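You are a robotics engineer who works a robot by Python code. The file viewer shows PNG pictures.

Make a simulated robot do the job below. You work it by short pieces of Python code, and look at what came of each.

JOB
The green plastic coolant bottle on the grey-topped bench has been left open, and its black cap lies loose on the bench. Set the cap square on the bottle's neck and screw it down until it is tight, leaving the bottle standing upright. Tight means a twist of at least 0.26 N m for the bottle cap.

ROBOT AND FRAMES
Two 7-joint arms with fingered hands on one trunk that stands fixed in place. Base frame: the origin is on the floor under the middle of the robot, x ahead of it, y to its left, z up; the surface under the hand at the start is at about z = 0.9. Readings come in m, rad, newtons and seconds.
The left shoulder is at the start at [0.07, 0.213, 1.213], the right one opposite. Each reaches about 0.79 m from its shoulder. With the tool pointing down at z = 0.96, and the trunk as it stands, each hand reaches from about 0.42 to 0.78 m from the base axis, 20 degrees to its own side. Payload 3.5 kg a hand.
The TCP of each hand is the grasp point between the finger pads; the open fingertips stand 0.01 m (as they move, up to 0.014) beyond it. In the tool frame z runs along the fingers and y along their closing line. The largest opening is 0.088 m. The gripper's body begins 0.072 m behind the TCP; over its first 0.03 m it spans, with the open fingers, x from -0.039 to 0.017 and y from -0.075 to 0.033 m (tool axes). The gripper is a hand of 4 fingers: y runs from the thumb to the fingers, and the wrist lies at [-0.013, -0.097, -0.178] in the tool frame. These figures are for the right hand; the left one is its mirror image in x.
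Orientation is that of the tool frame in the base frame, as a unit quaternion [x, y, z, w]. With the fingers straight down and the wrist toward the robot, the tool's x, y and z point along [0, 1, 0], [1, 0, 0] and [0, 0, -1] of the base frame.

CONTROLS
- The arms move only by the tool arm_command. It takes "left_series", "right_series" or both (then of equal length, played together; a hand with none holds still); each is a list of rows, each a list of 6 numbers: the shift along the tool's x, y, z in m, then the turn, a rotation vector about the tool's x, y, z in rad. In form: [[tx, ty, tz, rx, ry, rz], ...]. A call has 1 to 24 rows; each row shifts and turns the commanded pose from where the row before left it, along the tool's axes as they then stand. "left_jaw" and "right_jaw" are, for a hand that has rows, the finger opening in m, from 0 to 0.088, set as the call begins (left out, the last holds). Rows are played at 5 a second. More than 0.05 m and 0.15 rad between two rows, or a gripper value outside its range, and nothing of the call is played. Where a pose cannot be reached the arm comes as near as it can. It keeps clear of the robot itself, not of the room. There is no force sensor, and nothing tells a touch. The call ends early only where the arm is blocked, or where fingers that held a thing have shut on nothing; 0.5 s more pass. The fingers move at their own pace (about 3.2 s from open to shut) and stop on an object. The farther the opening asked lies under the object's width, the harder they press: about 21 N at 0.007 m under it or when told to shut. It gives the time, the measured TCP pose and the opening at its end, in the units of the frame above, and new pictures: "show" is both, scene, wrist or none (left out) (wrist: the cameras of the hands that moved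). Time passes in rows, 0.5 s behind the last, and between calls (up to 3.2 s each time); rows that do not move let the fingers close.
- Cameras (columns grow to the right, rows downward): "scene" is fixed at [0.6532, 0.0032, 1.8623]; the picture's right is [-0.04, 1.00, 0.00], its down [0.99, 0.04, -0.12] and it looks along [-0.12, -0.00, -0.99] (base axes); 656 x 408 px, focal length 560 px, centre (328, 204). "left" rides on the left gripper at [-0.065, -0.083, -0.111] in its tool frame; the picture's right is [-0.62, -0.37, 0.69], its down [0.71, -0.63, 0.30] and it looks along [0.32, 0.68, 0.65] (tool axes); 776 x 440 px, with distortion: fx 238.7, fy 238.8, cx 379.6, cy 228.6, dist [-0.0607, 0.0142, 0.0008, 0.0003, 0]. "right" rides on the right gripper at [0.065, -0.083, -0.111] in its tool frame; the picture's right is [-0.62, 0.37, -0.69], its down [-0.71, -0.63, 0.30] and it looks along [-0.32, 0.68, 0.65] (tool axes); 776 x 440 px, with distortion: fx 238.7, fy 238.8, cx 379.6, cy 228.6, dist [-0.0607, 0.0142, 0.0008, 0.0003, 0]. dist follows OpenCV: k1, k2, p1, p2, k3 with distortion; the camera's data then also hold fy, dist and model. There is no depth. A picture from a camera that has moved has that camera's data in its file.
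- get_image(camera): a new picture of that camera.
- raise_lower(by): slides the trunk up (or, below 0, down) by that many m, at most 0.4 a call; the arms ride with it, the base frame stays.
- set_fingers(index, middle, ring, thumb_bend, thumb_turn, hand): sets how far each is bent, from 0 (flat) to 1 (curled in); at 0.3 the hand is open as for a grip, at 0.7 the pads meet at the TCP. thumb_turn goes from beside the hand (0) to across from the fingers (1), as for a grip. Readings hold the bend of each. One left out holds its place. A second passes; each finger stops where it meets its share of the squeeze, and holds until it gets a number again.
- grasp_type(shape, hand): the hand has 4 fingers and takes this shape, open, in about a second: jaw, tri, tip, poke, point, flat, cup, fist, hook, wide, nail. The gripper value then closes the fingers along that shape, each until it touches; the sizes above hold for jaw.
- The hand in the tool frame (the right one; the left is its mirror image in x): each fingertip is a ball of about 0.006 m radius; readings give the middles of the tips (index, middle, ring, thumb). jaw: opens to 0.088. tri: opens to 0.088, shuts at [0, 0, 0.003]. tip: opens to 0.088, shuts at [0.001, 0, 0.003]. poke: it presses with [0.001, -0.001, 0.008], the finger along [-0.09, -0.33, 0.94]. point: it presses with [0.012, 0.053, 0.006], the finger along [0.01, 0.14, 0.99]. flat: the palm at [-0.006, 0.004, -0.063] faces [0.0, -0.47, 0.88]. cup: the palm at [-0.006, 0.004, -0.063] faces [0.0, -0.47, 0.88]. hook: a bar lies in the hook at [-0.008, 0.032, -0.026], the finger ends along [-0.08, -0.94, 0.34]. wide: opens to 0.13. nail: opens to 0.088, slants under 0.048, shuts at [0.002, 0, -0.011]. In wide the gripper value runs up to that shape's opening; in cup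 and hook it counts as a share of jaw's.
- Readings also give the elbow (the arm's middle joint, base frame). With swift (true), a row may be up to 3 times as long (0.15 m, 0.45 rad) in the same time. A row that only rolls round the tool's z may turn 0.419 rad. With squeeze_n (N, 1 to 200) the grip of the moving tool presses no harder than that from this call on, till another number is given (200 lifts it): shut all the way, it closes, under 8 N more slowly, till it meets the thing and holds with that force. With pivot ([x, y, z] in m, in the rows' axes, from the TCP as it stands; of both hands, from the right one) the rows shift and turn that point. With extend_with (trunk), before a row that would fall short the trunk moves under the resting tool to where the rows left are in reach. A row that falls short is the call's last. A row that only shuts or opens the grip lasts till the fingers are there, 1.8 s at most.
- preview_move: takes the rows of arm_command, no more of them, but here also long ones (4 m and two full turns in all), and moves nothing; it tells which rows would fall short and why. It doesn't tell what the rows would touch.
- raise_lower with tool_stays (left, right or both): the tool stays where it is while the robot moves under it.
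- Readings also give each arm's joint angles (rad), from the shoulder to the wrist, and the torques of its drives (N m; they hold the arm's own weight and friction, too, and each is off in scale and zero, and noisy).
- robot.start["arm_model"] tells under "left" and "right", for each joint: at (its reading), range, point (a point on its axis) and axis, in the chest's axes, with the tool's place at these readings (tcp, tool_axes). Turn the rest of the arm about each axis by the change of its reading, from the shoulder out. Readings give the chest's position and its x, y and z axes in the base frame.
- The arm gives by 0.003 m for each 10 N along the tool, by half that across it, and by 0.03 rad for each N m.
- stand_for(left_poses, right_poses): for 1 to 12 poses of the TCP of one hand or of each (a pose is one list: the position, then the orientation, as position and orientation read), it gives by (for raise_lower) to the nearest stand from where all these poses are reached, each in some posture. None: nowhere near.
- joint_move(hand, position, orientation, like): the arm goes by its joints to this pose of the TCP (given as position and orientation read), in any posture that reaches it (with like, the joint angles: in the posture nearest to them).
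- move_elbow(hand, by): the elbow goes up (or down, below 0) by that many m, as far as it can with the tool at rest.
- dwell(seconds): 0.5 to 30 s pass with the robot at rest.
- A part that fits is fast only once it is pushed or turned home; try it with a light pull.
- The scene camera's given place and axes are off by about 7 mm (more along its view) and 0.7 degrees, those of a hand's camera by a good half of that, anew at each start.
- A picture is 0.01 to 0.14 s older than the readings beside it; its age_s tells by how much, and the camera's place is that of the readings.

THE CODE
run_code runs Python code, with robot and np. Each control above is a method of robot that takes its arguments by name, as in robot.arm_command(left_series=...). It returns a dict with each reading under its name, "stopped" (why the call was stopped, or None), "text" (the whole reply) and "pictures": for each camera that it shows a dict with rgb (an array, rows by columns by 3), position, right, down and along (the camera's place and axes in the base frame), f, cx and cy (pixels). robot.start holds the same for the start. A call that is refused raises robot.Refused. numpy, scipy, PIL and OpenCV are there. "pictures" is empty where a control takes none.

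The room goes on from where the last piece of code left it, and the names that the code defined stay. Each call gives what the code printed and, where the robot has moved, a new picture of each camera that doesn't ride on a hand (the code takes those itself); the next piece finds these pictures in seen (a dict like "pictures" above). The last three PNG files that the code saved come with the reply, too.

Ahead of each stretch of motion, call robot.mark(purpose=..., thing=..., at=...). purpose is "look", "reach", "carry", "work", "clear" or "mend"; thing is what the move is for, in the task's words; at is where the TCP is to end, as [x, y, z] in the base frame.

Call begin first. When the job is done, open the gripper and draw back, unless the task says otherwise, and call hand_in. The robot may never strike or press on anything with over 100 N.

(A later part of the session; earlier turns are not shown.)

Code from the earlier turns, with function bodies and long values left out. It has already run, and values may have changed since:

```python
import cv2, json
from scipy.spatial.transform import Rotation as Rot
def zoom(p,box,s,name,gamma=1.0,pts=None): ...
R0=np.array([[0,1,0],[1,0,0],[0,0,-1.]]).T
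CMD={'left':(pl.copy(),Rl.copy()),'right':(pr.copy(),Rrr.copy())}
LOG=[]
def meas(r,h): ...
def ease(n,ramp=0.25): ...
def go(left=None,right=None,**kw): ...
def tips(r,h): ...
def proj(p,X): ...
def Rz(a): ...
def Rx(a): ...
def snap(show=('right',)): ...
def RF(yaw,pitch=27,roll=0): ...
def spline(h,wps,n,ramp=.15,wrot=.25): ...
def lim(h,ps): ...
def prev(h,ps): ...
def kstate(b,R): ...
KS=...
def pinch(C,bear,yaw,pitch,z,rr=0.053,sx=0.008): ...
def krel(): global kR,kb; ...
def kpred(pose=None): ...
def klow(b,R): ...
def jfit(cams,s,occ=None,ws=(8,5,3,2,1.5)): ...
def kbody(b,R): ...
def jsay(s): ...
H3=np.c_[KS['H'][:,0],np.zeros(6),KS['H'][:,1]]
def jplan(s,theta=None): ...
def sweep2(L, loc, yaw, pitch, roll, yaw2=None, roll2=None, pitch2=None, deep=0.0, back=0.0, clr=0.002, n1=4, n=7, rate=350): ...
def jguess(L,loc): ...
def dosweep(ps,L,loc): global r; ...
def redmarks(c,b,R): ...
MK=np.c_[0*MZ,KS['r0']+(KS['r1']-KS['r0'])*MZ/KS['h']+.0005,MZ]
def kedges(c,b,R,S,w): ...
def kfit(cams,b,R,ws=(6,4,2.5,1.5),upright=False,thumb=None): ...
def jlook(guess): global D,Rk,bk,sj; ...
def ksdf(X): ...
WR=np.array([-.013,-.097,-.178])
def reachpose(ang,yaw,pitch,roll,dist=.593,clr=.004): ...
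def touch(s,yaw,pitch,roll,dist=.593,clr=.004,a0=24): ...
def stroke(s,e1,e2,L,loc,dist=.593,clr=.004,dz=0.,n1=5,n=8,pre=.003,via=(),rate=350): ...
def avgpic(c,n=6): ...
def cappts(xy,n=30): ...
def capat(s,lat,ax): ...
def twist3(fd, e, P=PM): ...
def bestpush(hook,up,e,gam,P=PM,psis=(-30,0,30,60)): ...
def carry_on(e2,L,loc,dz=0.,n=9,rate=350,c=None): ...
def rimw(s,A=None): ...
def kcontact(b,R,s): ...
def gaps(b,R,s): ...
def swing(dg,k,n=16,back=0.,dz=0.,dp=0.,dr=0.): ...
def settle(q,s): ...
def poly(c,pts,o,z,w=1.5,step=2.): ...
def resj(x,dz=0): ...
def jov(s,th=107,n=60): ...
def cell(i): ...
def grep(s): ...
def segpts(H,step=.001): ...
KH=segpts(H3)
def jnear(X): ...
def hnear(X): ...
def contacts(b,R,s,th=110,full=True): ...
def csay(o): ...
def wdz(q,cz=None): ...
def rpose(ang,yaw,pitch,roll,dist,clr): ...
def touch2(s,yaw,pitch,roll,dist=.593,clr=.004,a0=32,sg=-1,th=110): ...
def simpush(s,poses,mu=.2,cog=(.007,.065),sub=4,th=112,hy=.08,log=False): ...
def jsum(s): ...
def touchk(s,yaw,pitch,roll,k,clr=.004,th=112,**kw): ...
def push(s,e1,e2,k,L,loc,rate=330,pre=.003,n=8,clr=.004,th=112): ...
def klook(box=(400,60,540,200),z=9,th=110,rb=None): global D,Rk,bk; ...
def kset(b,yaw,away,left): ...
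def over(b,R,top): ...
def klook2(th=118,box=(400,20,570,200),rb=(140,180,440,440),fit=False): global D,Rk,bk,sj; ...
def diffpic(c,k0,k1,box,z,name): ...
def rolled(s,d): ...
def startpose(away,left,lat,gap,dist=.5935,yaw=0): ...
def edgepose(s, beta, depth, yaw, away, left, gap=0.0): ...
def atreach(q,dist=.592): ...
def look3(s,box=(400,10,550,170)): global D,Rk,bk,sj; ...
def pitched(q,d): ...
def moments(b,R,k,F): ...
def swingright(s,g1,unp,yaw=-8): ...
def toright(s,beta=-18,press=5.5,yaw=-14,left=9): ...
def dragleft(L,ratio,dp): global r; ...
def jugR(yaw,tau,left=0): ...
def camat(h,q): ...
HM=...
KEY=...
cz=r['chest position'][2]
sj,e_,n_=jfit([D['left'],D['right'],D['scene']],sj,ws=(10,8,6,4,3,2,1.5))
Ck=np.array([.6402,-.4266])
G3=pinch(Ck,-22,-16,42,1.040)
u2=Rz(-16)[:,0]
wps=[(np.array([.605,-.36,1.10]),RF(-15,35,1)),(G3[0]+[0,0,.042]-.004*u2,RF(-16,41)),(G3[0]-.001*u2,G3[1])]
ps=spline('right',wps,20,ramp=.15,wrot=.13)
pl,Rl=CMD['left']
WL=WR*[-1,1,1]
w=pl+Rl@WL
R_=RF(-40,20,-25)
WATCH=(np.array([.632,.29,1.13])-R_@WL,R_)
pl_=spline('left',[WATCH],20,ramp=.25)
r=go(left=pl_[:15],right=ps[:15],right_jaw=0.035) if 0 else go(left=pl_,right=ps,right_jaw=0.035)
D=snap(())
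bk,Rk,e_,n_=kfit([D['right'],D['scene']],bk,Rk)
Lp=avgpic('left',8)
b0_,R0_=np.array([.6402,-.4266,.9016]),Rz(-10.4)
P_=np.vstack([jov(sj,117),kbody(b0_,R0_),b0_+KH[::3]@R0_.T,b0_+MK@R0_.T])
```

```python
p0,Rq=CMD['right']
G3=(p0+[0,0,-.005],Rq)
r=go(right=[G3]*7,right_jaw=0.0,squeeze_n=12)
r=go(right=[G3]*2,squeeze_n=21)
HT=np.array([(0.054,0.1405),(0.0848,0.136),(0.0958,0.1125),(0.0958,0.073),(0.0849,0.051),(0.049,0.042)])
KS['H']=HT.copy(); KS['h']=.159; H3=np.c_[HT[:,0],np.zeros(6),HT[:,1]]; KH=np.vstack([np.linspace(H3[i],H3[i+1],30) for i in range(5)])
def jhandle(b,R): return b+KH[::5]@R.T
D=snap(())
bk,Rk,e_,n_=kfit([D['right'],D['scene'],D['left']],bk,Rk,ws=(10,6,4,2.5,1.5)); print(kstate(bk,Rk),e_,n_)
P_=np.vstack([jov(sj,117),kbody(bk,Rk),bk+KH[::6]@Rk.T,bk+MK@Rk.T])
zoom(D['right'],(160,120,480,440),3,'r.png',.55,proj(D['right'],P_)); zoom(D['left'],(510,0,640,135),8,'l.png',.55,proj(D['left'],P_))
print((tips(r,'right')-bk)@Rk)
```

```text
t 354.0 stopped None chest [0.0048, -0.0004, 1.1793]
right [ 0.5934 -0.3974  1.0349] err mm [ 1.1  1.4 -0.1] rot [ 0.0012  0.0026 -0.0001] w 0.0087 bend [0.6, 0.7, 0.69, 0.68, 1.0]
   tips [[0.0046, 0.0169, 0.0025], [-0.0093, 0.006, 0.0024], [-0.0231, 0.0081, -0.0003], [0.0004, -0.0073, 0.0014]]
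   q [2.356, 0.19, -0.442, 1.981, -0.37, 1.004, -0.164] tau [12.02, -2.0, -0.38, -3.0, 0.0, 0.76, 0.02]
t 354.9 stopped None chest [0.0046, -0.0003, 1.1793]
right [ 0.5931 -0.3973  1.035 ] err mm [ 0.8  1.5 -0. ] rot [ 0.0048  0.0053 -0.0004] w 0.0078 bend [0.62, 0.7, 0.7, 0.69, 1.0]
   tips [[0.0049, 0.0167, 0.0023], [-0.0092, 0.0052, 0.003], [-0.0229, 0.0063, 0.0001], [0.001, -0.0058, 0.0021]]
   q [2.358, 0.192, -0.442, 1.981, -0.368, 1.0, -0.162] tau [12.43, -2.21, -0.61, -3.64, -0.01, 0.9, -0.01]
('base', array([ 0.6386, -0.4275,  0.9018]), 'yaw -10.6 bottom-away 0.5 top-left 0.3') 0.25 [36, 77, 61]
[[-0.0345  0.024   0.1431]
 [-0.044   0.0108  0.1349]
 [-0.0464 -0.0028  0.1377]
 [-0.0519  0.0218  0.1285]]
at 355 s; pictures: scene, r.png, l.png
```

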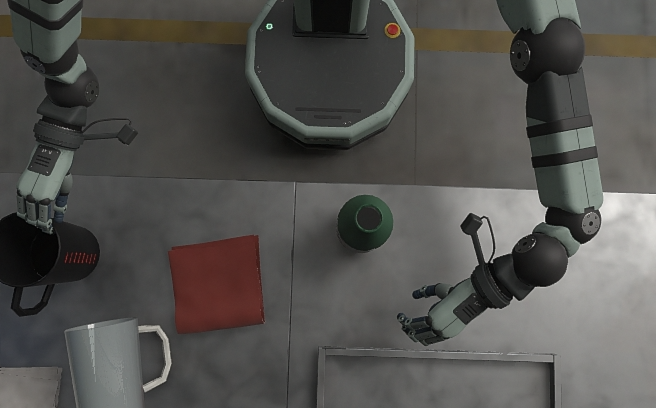

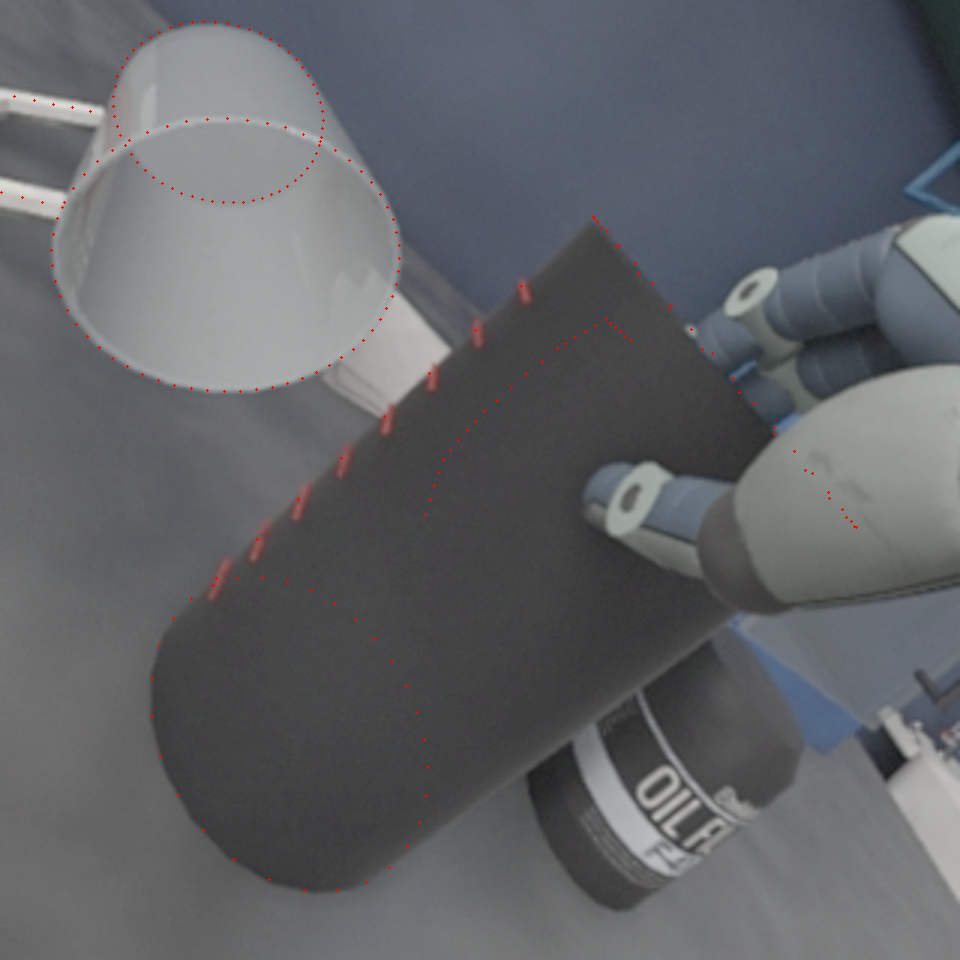

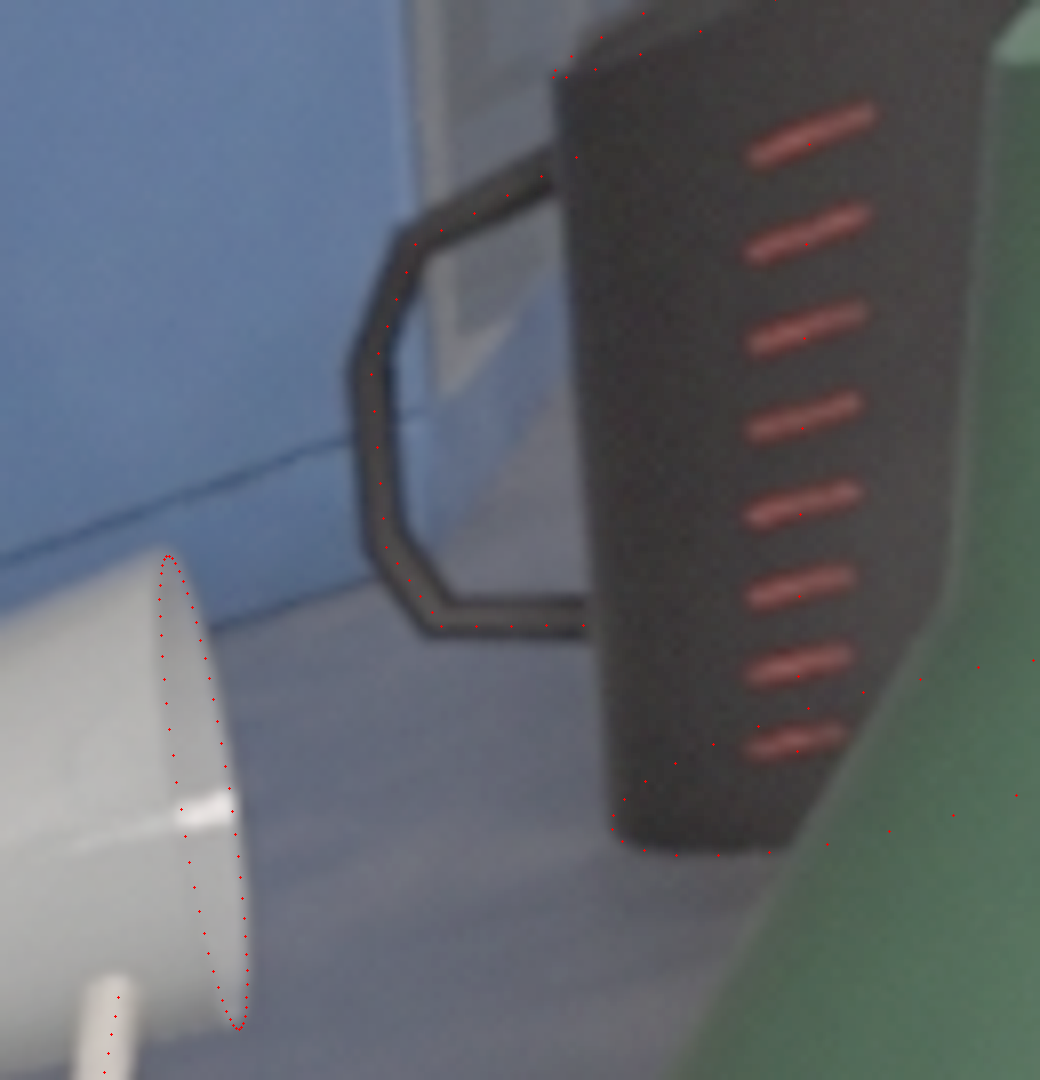

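```python
bk=np.array([.6390,-.4272,.9016]); Rk=Rz(-10.6); krel()
def hand(b,Rb,relax=0):
    return b-Rb@kR.T@kb, Rb@kR.T@Rx(relax)
def onedge(E,yaw,tau,clr=0,left=0):
    Rb=jugR(yaw,tau,left); b=np.array([E[0],E[1],.9016])-Rb[:,0]*KS['r0']; b[2]+=clr-klow(b,Rb); return b,Rb
def toplip(s):
    bj,Rj=jplan(s); return bj+Rj[:,2]*.16+np.cross(Rz(s[2])[:,0],Rj[:,2])*.0523
def eul(R): e=Rot.from_matrix(R@R0.T).as_euler('ZXY',degrees=True); return np.round([e[0],-e[2],e[1]],1)
hd=sj[2]-90; uh=Rz(hd)[:,0]; E0=bk+Rk[:,0]*KS['r0']; E1=toplip(sj)-uh*.13
ps=[hand(*onedge(E0+(E1-E0)*s,-10.6+(hd+10.6)*s,30*s,.003*min(1,4*s)),5*s) for s in ease(20,.3)]
print(lim('right',ps),prev('right',ps),ps[-1][0],eul(ps[-1][1]))
robot.mark(purpose='mend',thing='black jug (its handle as a peg for the clear jug)',at=ps[-1][0].tolist())
r=go(right=ps)
def look4(box=(440,0,640,160),z=7,jug=True):
    global D,bk,Rk,sj
    D=snap(())
    bk,Rk,e_,n_=kfit([D['right'],D['scene'],D['left']],*kpred(),ws=(20,12,8,6,4,3,2.5),thumb=tips(LOG[-1],'right')[3]); pm,Rm=meas(LOG[-1],'right')
    print(kstate(bk,Rk),'pred',kstate(*kpred()),e_,n_,'clr',round(klow(bk,Rk),4),'rel',np.degrees(Rot.from_matrix(Rm.T@Rk@kR.T).as_rotvec()).round(1),'thumb',(Rk.T@(tips(LOG[-1],'right')[3]-bk)).round(4))
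    if jug: sj,e_,n_=jfit([D['left'],D['right'],D['scene']],sj,occ=kbody(bk,Rk),ws=(8,6,4,3,2,1.5)); print(jsay(sj),e_,n_)
    P_=np.vstack([jov(sj,117),kbody(bk,Rk),bk+KH[::6]@Rk.T,bk+MK@Rk.T])
    zoom(D['left'],box,z,'l.png',.55,proj(D['left'],P_)); zoom(D['right'],(130,120,530,440),3,'r.png',.55,proj(D['right'],P_)); zoom(D['scene'],(0,190,240,408),5,'s.png',.55,proj(D['scene'],P_))
look4()
```

```text
(np.float64(0.005), np.float64(0.051)) every row is in reach
 [ 0.6025 -0.3541  1.0693] [ 6.4  6.7 -2.6]
t 359.2 stopped None chest [0.0063, -0.0018, 1.1789]
right [ 0.6037 -0.3538  1.0681] err mm [ 1.2  0.3 -1.2] rot [ 0.0066 -0.0012  0.003 ] w 0.0056 bend [0.66, 0.7, 0.71, 0.71, 1.0]
   tips [[0.0049, 0.0131, 0.0021], [-0.0071, 0.0057, 0.0028], [-0.0229, 0.0055, -0.0001], [0.0023, -0.0032, 0.0012]]
   q [2.463, 0.087, -0.569, 1.593, -0.606, -0.106, -0.204] tau [14.35, -2.42, -1.23, -6.02, -0.19, 1.17, -0.02]
('base', array([ 0.6037, -0.3784,  0.926 ]), 'yaw 6.3 bottom-away -21.7 top-left 2.2') pred ('base', array([ 0.5734, -0.3792,  0.9294]), 'yaw 11.7 bottom-away -34.8 top-left -0.9') 0.36 [40, 73, 61] clr 0.0066 rel [-13.1  -2.7   4.1] thumb [-0.0523  0.0217  0.1313]
('base', array([ 0.9074, -0.3167]), 'gam 100.4', 'mouth', array([ 0.7501, -0.3457]), 'near rim', array([ 0.76  , -0.3991])) 0.3 [151, 85, 77]
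at 359 s; pictures: scene, l.png, r.png, s.png
```

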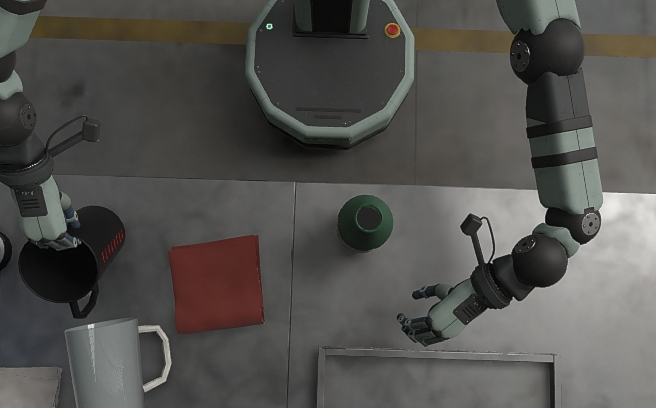

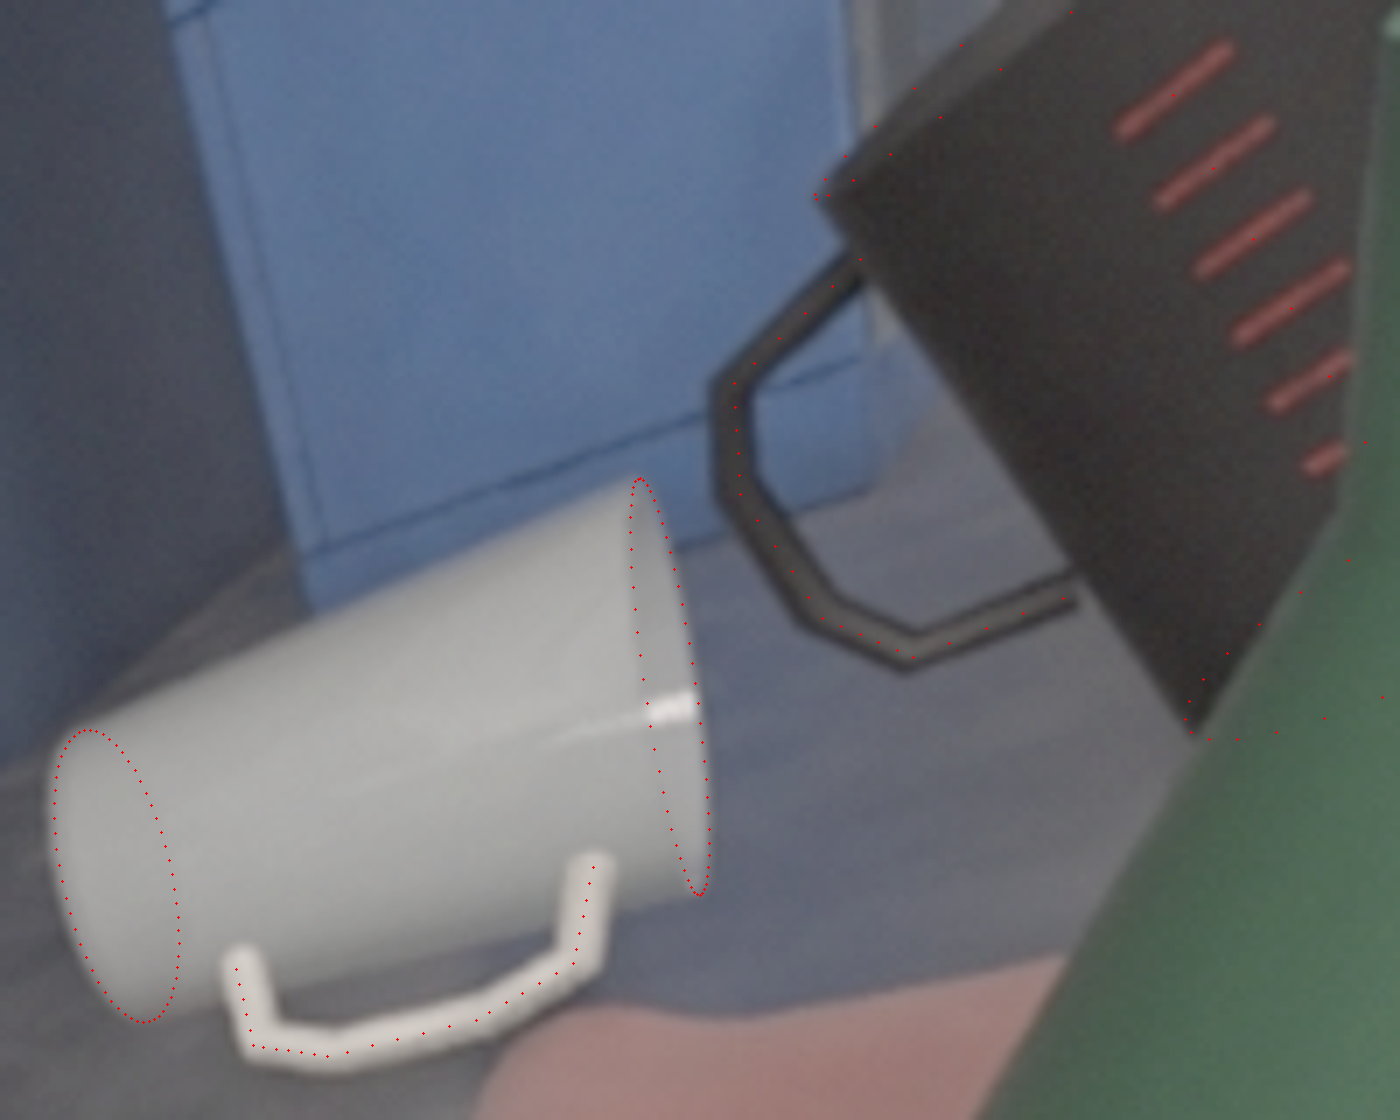

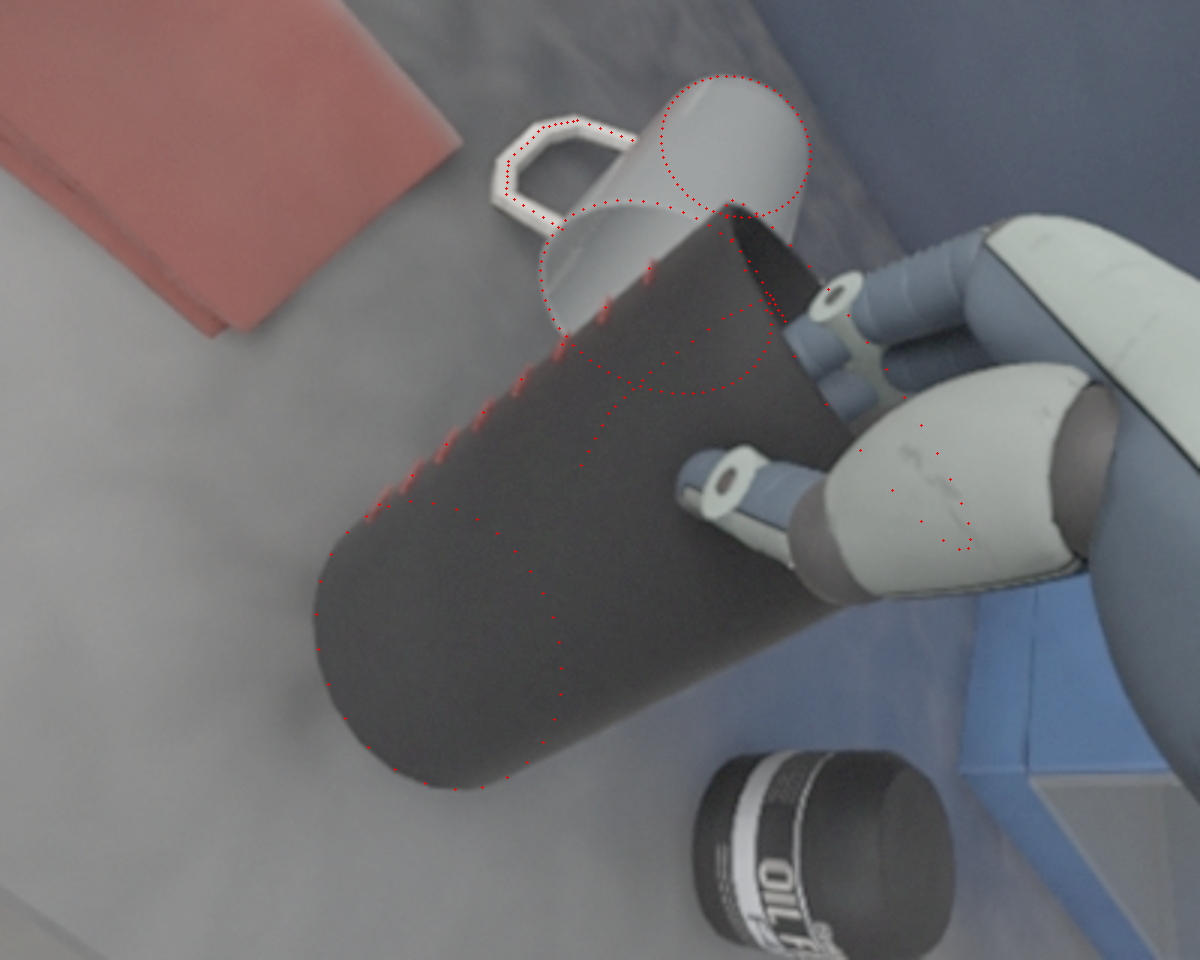

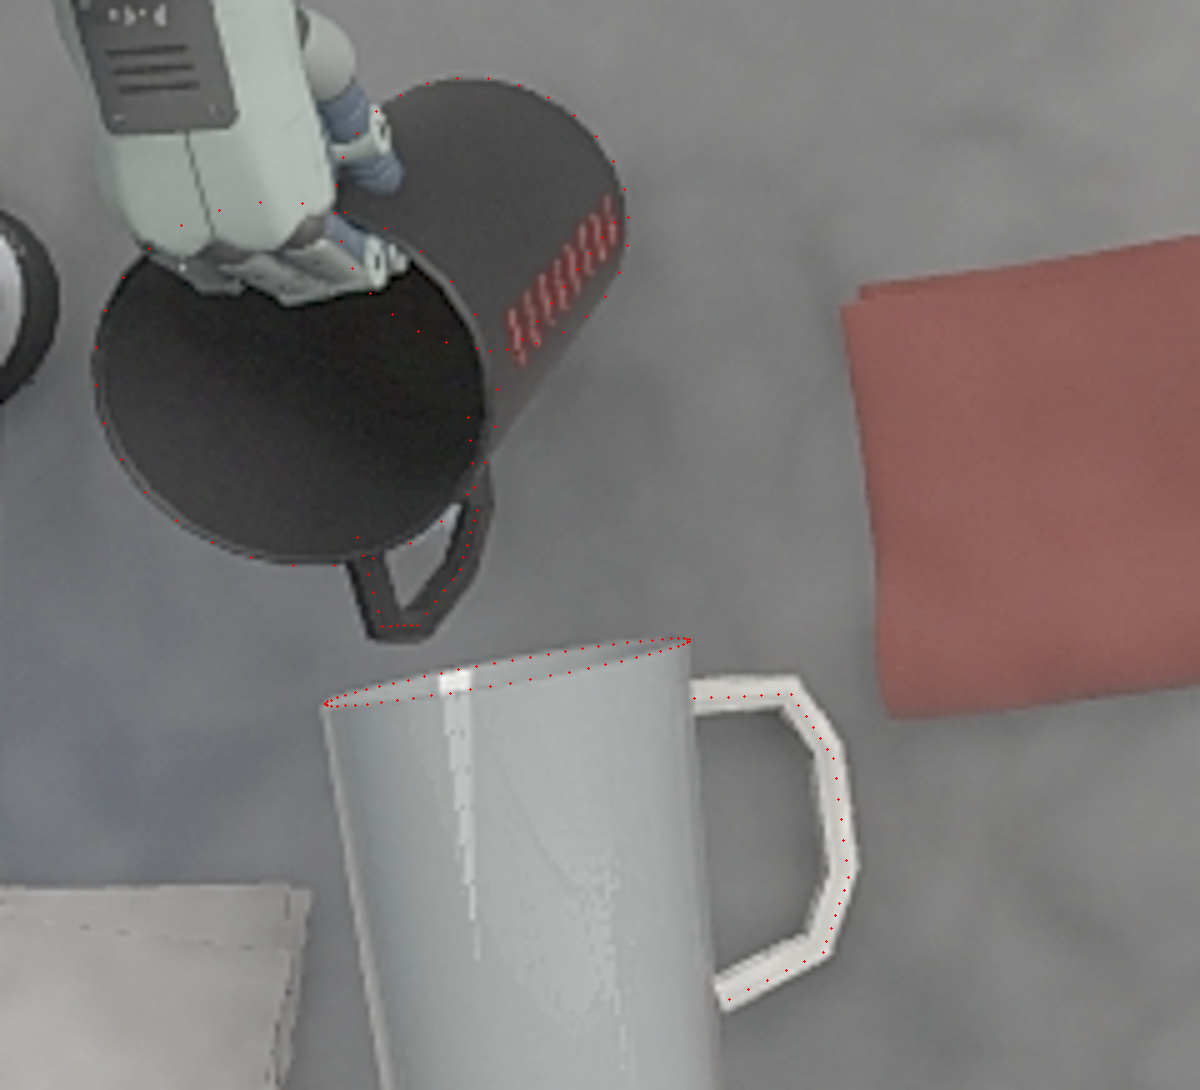

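```python
krel()
hd=sj[2]-90; uh=Rz(hd)[:,0]
q=hand(*onedge(toplip(sj)-uh*.132,hd+2.5,36,.001,-1.),7)
ps=spline('right',[q],12,ramp=.3); print(lim('right',ps),prev('right',ps),q[0],eul(q[1]),wdz(q,cz))
r=go(right=ps)
look4()
def pegsay():
    L_=toplip(sj); T_=Rz(sj[2]-90)
    print('corner1',((bk+Rk@H3[1]-L_)@T_).round(4),'corner4',((bk+Rk@H3[4]-L_)@T_).round(4),'lip in black',(Rk.T@(L_-bk)).round(4),csay(contacts(bk,Rk,sj,117)))
pegsay()
```

```text
(np.float64(0.002), np.float64(0.046)) every row is in reach
 [ 0.618  -0.3533  1.0688] [ 12.5 -14.4   0.7] 0.5576200643176621
t 362.8 stopped None chest [0.0065, -0.0018, 1.1789]
right [ 0.6173 -0.3538  1.0692] err mm [-0.7 -0.5  0.4] rot [ 0.0054 -0.003   0.0004] w 0.0057 bend [0.66, 0.71, 0.71, 0.7, 1.0]
   tips [[0.0049, 0.0119, 0.0014], [-0.0085, 0.0054, 0.0035], [-0.0217, 0.004, -0.0005], [0.0012, -0.0028, 0.001]]
   q [2.257, 0.22, -0.44, 1.018, -0.661, -0.782, -0.051] tau [17.2, -3.31, -0.16, -6.16, -0.03, 0.58, -0.03]
('base', array([ 0.5923, -0.3755,  0.9284]), 'yaw 12.6 bottom-away -32.9 top-left -1.6') pred ('base', array([ 0.5682, -0.3819,  0.9365]), 'yaw 14.2 bottom-away -42.7 top-left -1.8') 0.47 [38, 66, 61] clr 0.0008 rel [-9.9  0.3  1.2] thumb [-0.0544  0.0206  0.1317]
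('base', array([ 0.9072, -0.3161]), 'gam 100.7', 'mouth', array([ 0.75  , -0.3457]), 'near rim', array([ 0.7601, -0.3991])) 0.34 [149, 84, 73]
corner1 [-0.0172  0.0011 -0.0099] corner4 [-0.0633  0.0019 -0.0813] lip in black [ 0.0938 -0.0012  0.1537] {'hw': np.float64(14.7), 'bw': np.float64(89.5), 'hh': np.float64(61.6), 'bh': np.float64(106.7)}
at 363 s; pictures: scene, l.png, r.png, s.png
```

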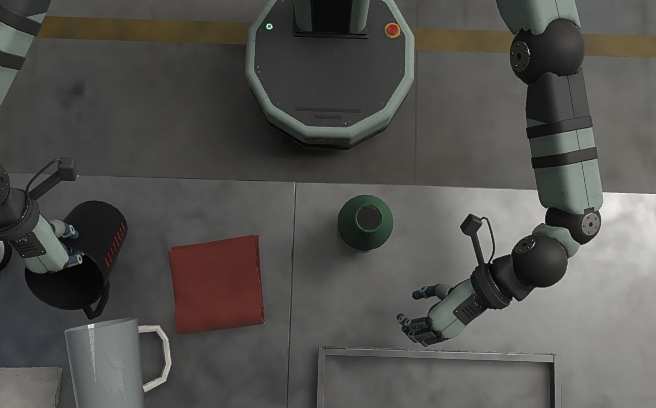

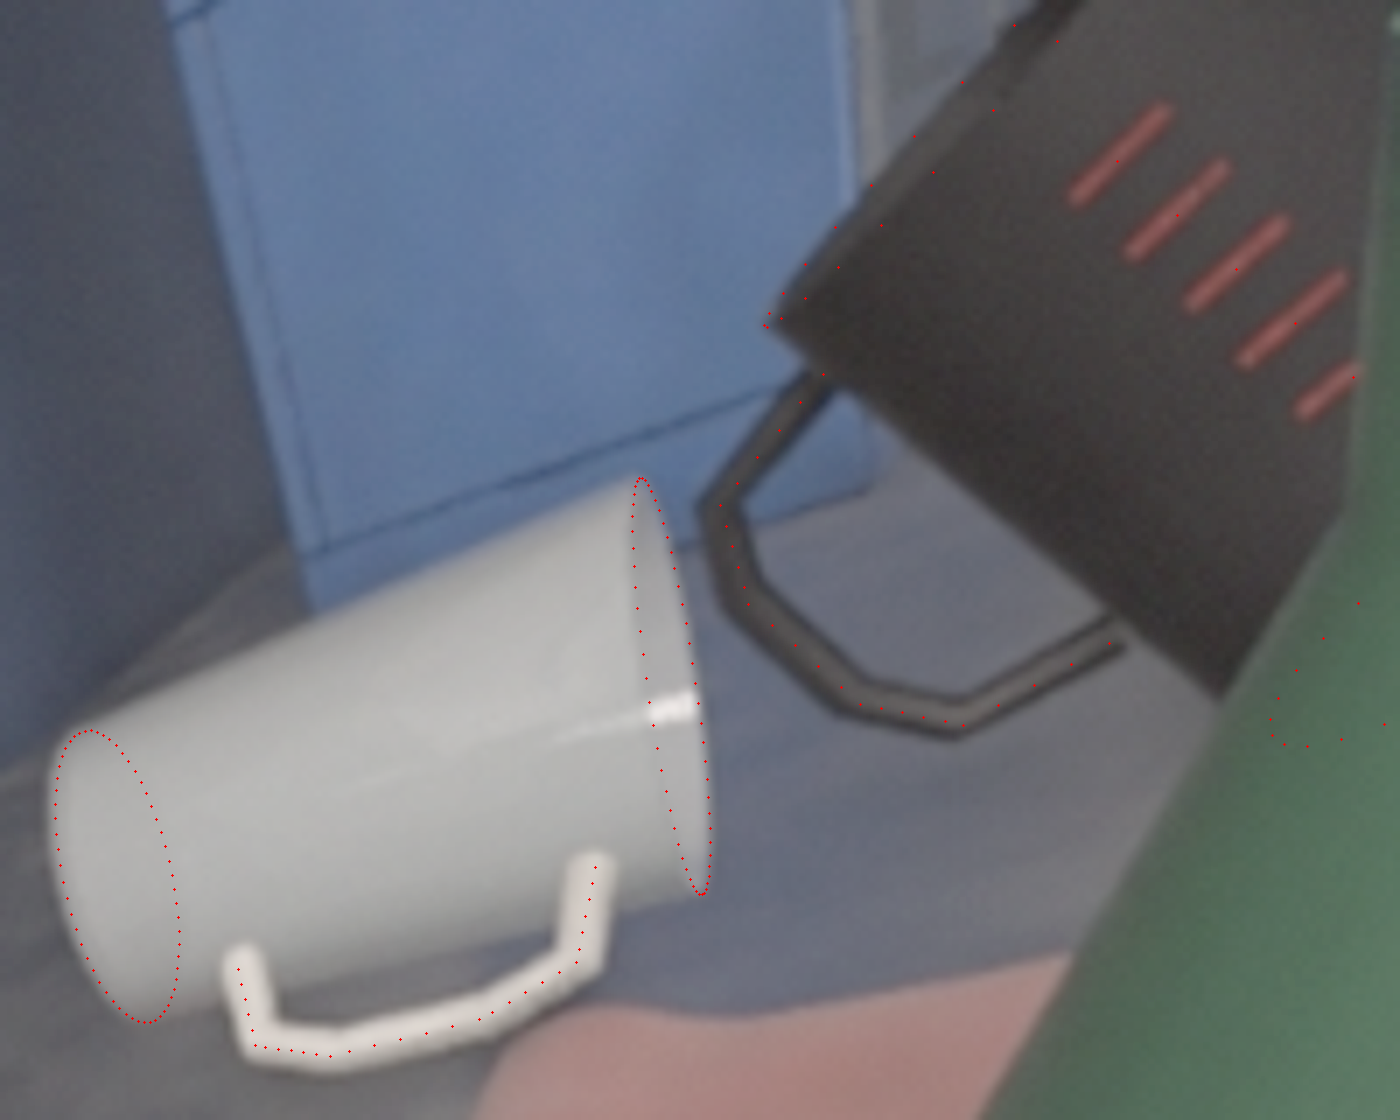

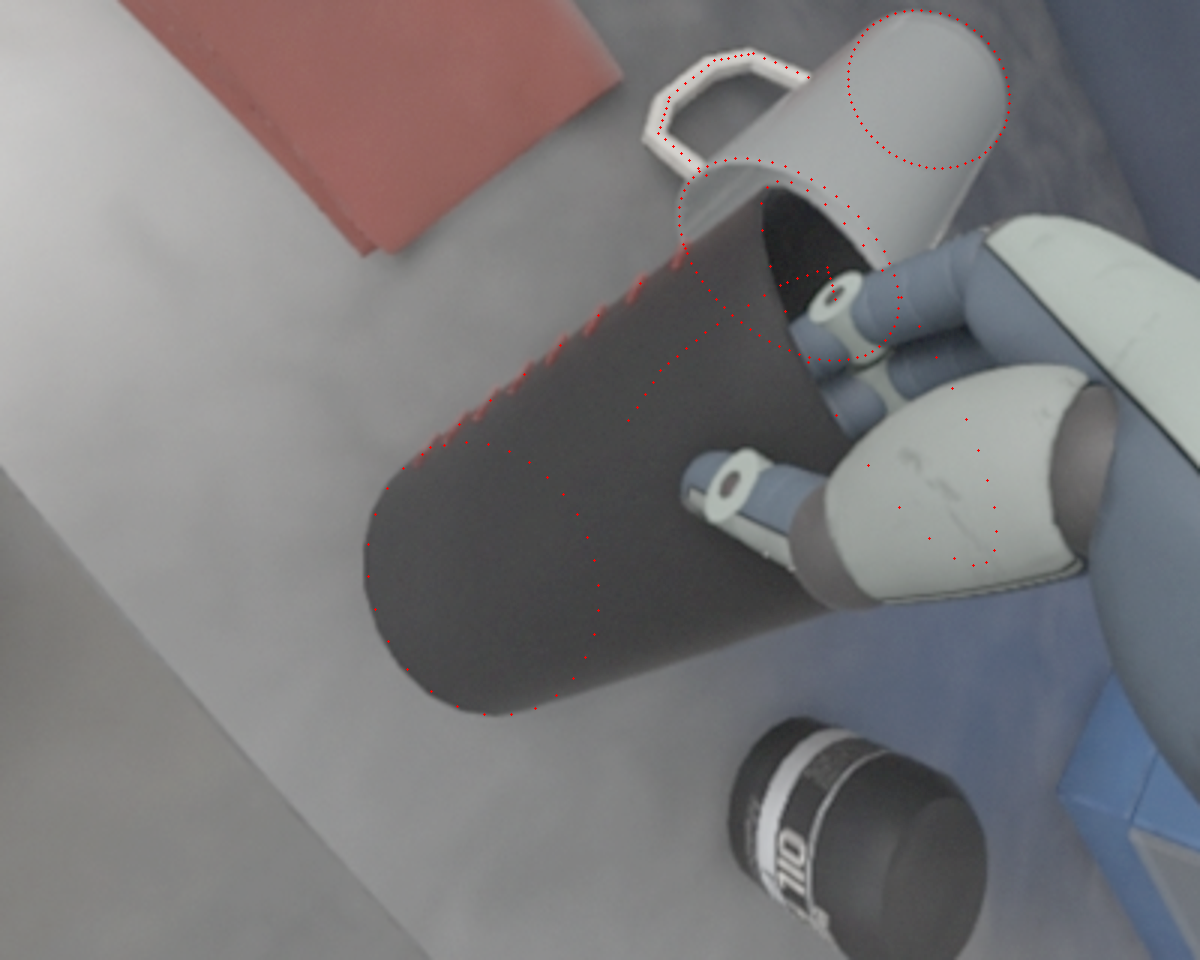

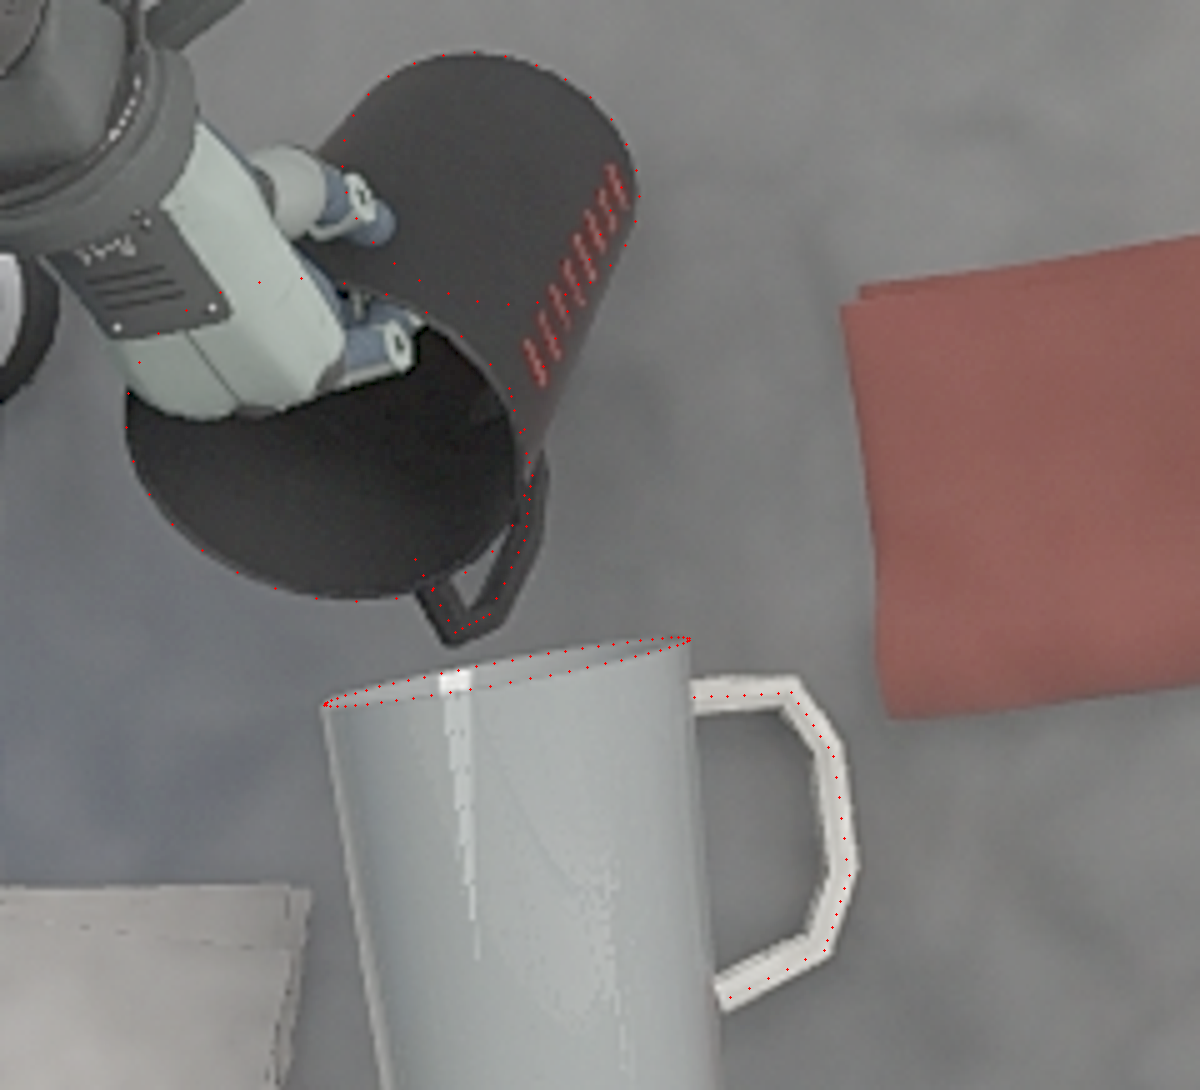

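```python
krel(); p0,Rq=CMD['right']; uh=Rz(sj[2]-90)[:,0]
ps=[(p0+uh*.028*s+[0,-.0005*s,-.001*min(1,4*s)],Rq) for s in ease(8,.3)]
print(lim('right',ps),prev('right',ps),wdz(ps[-1],cz))
r=go(right=ps); look4(); pegsay()
```

```text
(np.float64(0.005), np.float64(0.0)) every row is in reach
 0.5808675965076594
t 364.6 stopped None chest [0.0067, -0.002, 1.1789]
right [ 0.6455 -0.3499  1.067 ] err mm [ 0.  -1.3 -0.8] rot [ 0.0051 -0.0002  0.0004] w 0.0052 bend [0.66, 0.71, 0.71, 0.7, 1.0]
   tips [[0.0049, 0.0119, 0.0014], [-0.0098, 0.0047, 0.0031], [-0.022, 0.0034, -0.001], [0.0, -0.0025, 0.0006]]
   q [2.143, 0.267, -0.326, 0.785, -0.618, -0.906, -0.017] tau [17.8, -2.8, 0.56, -6.64, 0.02, 0.72, 0.05]
('base', array([ 0.6172, -0.3695,  0.9281]), 'yaw 12.7 bottom-away -33.7 top-left -2.4') pred ('base', array([ 0.6201, -0.3716,  0.9262]), 'yaw 12.6 bottom-away -33.0 top-left -1.6') 0.42 [37, 56, 66] clr -0.0001 rel [0.7 0.7 0.2] thumb [-0.0529  0.0185  0.1312]
('base', array([ 0.9122, -0.3143]), 'gam 101.2', 'mouth', array([ 0.7553, -0.3453]), 'near rim', array([ 0.7659, -0.3985])) 0.28 [140, 81, 72]
corner1 [ 0.0041  0.0011 -0.0125] corner4 [-0.0431  0.0035 -0.0831] lip in black [ 0.0744 -0.0007  0.1441] {'hw': 'gap 1.4 dir -78 up 44 ax 0.157 lat 0.001 k [0.073 0.    0.138]', 'bw': np.float64(69.6), 'hh': np.float64(47.8), 'bh': np.float64(86.9)}
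at 365 s; pictures: scene, l.png, r.png, s.png
```

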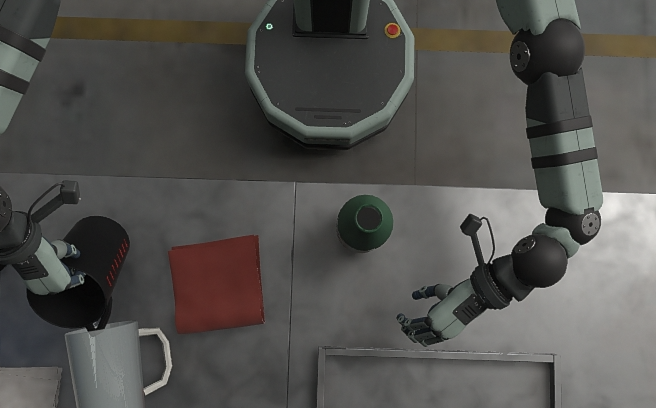

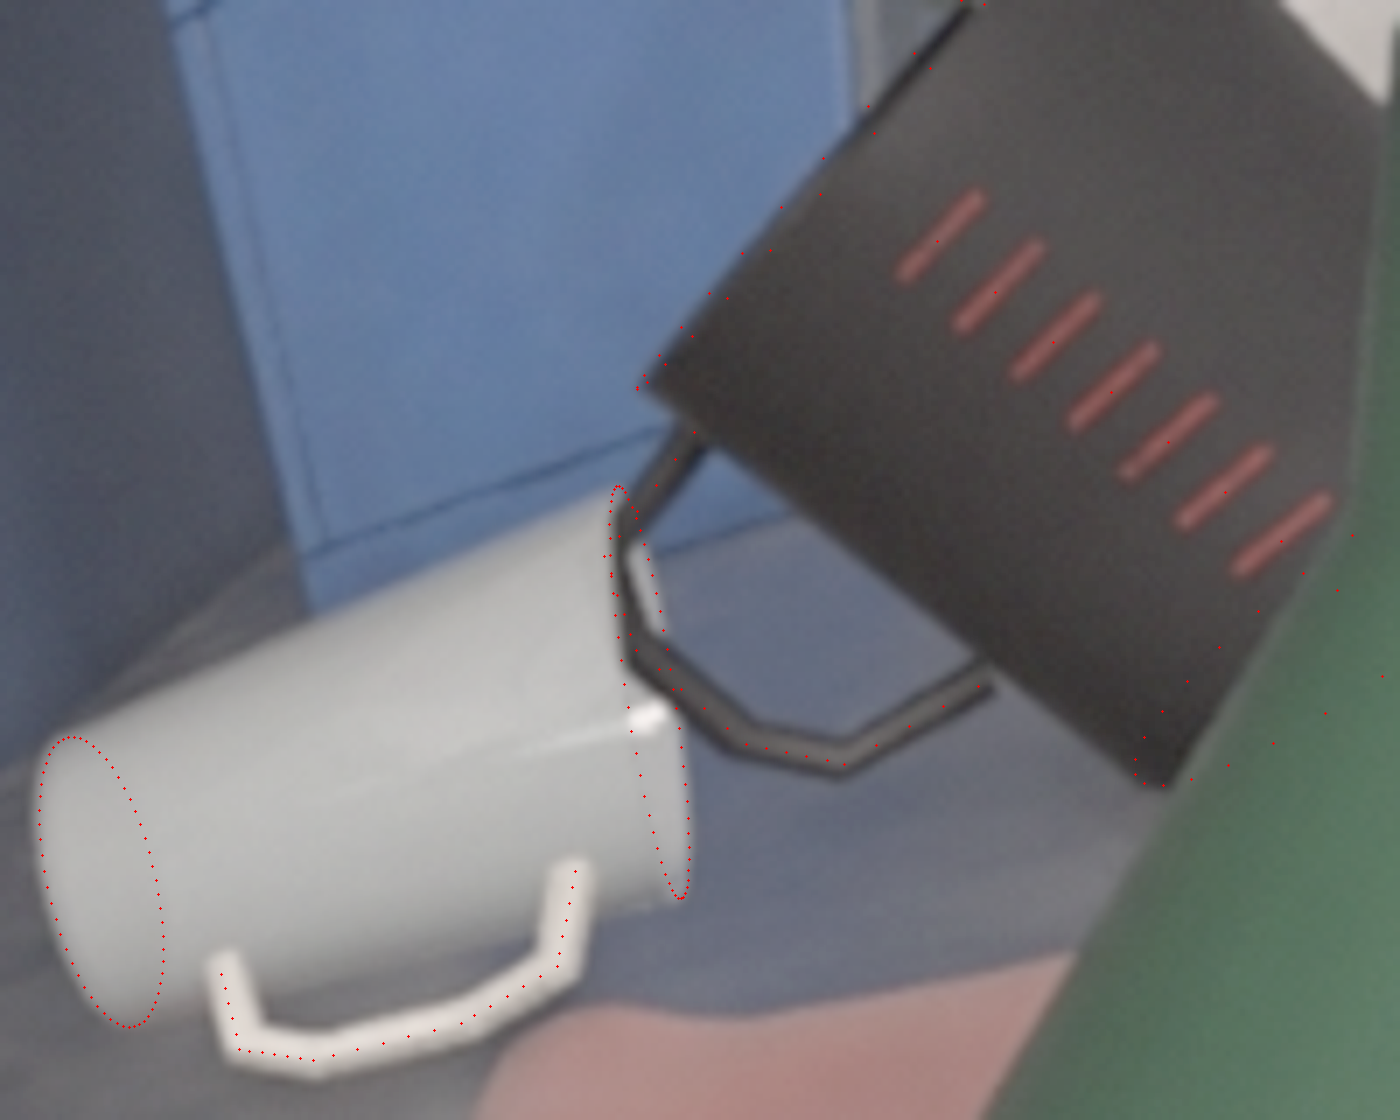

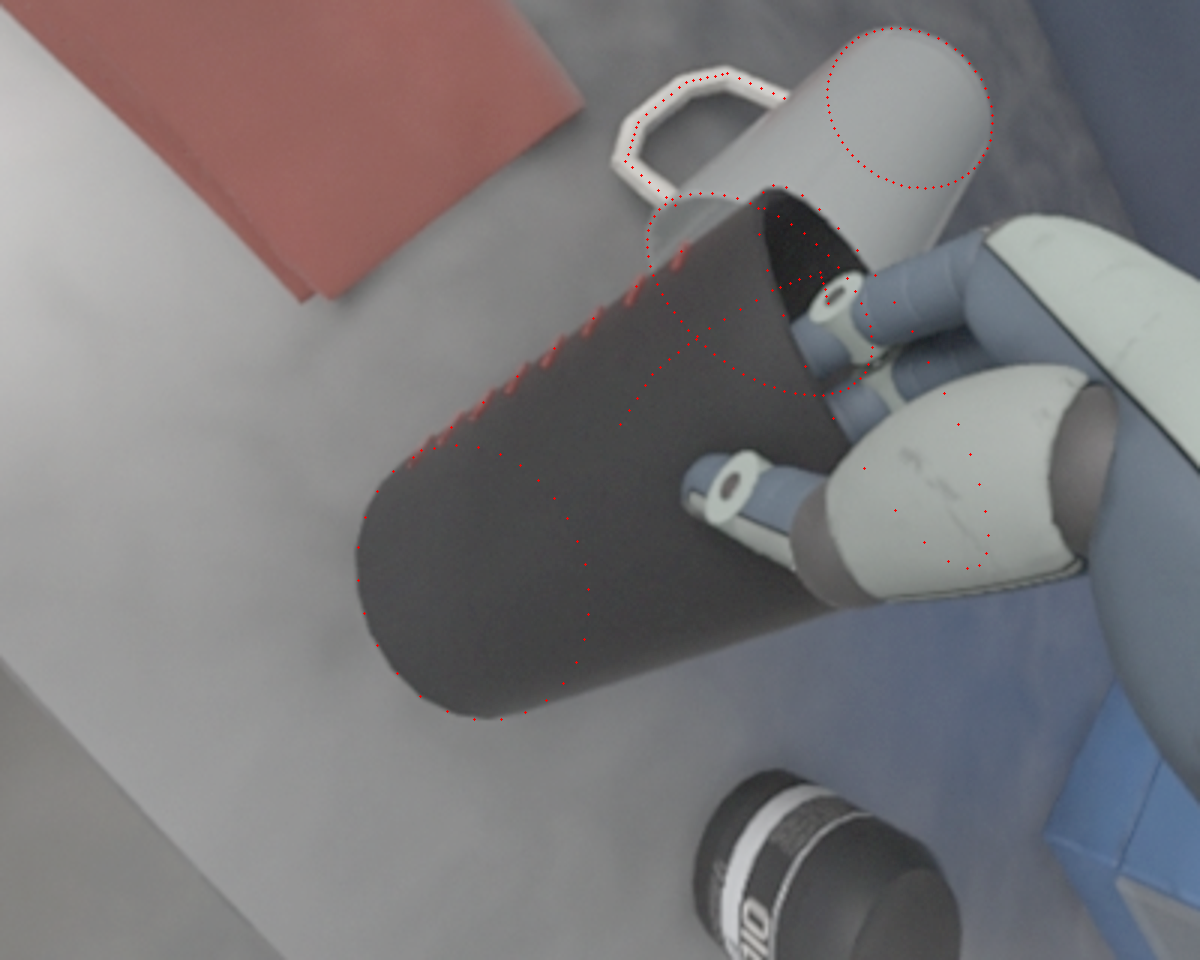

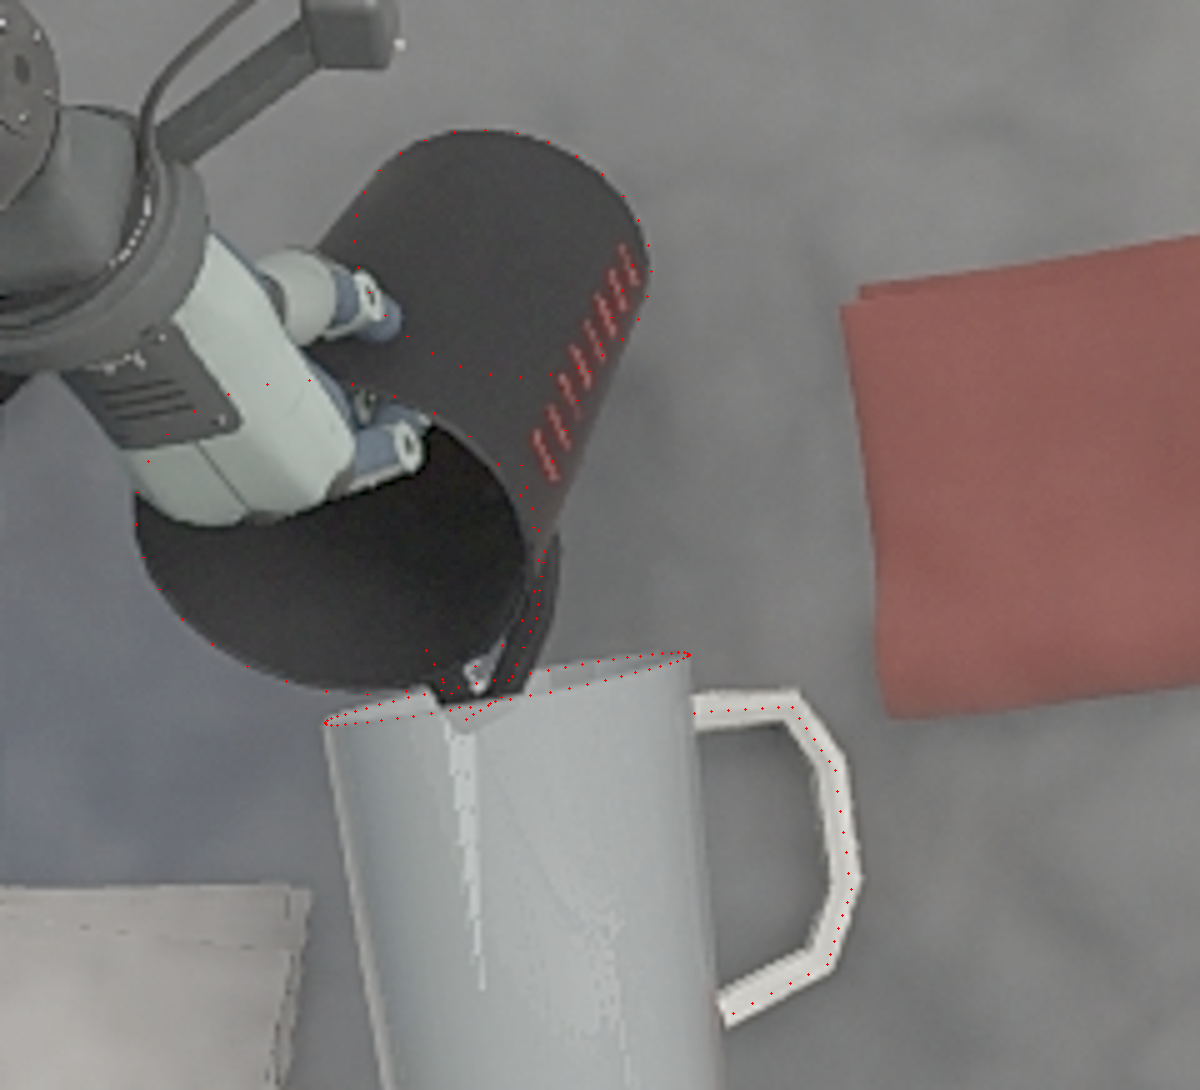

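```python
krel(); p0,Rq=CMD['right']; uh=Rz(sj[2]-90)[:,0]
ps=[(p0+[0,0,-.0015],Rq)]+[(p0+uh*.016*s+[0,.001*s,-.003],Rq@Rx(-1.5*s)) for s in ease(6,.3)]
print(lim('right',ps),prev('right',ps),wdz(ps[-1],cz))
r=go(right=ps); look4(); pegsay()
```

```text
(np.float64(0.004), np.float64(0.006)) every row is in reach
 0.5878029233353547
t 366.4 stopped None chest [0.0055, -0.0006, 1.1779]
right [ 0.6623 -0.345   1.0669] err mm [ 1.1 -0.5  2.1] rot [0.0008 0.0013 0.0023] w 0.0058 bend [0.66, 0.71, 0.71, 0.7, 1.0]
   tips [[0.0049, 0.0119, 0.0014], [-0.0093, 0.0047, 0.0035], [-0.022, 0.0034, -0.001], [0.0, -0.0025, 0.0006]]
   q [2.068, 0.29, -0.25, 0.651, -0.579, -0.958, -0.021] tau [15.02, -1.19, 0.78, -5.51, 0.2, 0.55, -0.06]
('base', array([ 0.6198, -0.3682,  0.9337]), 'yaw 11.0 bottom-away -39.7 top-left -0.8') pred ('base', array([ 0.6374, -0.3645,  0.9273]), 'yaw 12.7 bottom-away -32.4 top-left -2.2') 0.38 [39, 42, 58] clr 0.0016 rel [ 7.3 -0.7  1.2] thumb [-0.0516  0.0165  0.13  ]
('base', array([ 0.912 , -0.3144]), 'gam 101.1', 'mouth', array([ 0.7551, -0.3453]), 'near rim', array([ 0.7656, -0.3985])) 0.5 [141, 78, 63]
corner1 [ 0.0131  0.0012 -0.0222] corner4 [-0.0411  0.0026 -0.0876] lip in black [ 0.0605 -0.0011  0.1447] {'hw': 'gap 0.0 dir -78 up 38 ax 0.157 lat 0.001 k [0.059 0.    0.14 ]', 'bw': np.float64(63.6), 'hh': np.float64(43.4), 'bh': np.float64(80.4)}
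at 366 s; pictures: scene, l.png, r.png, s.png
```

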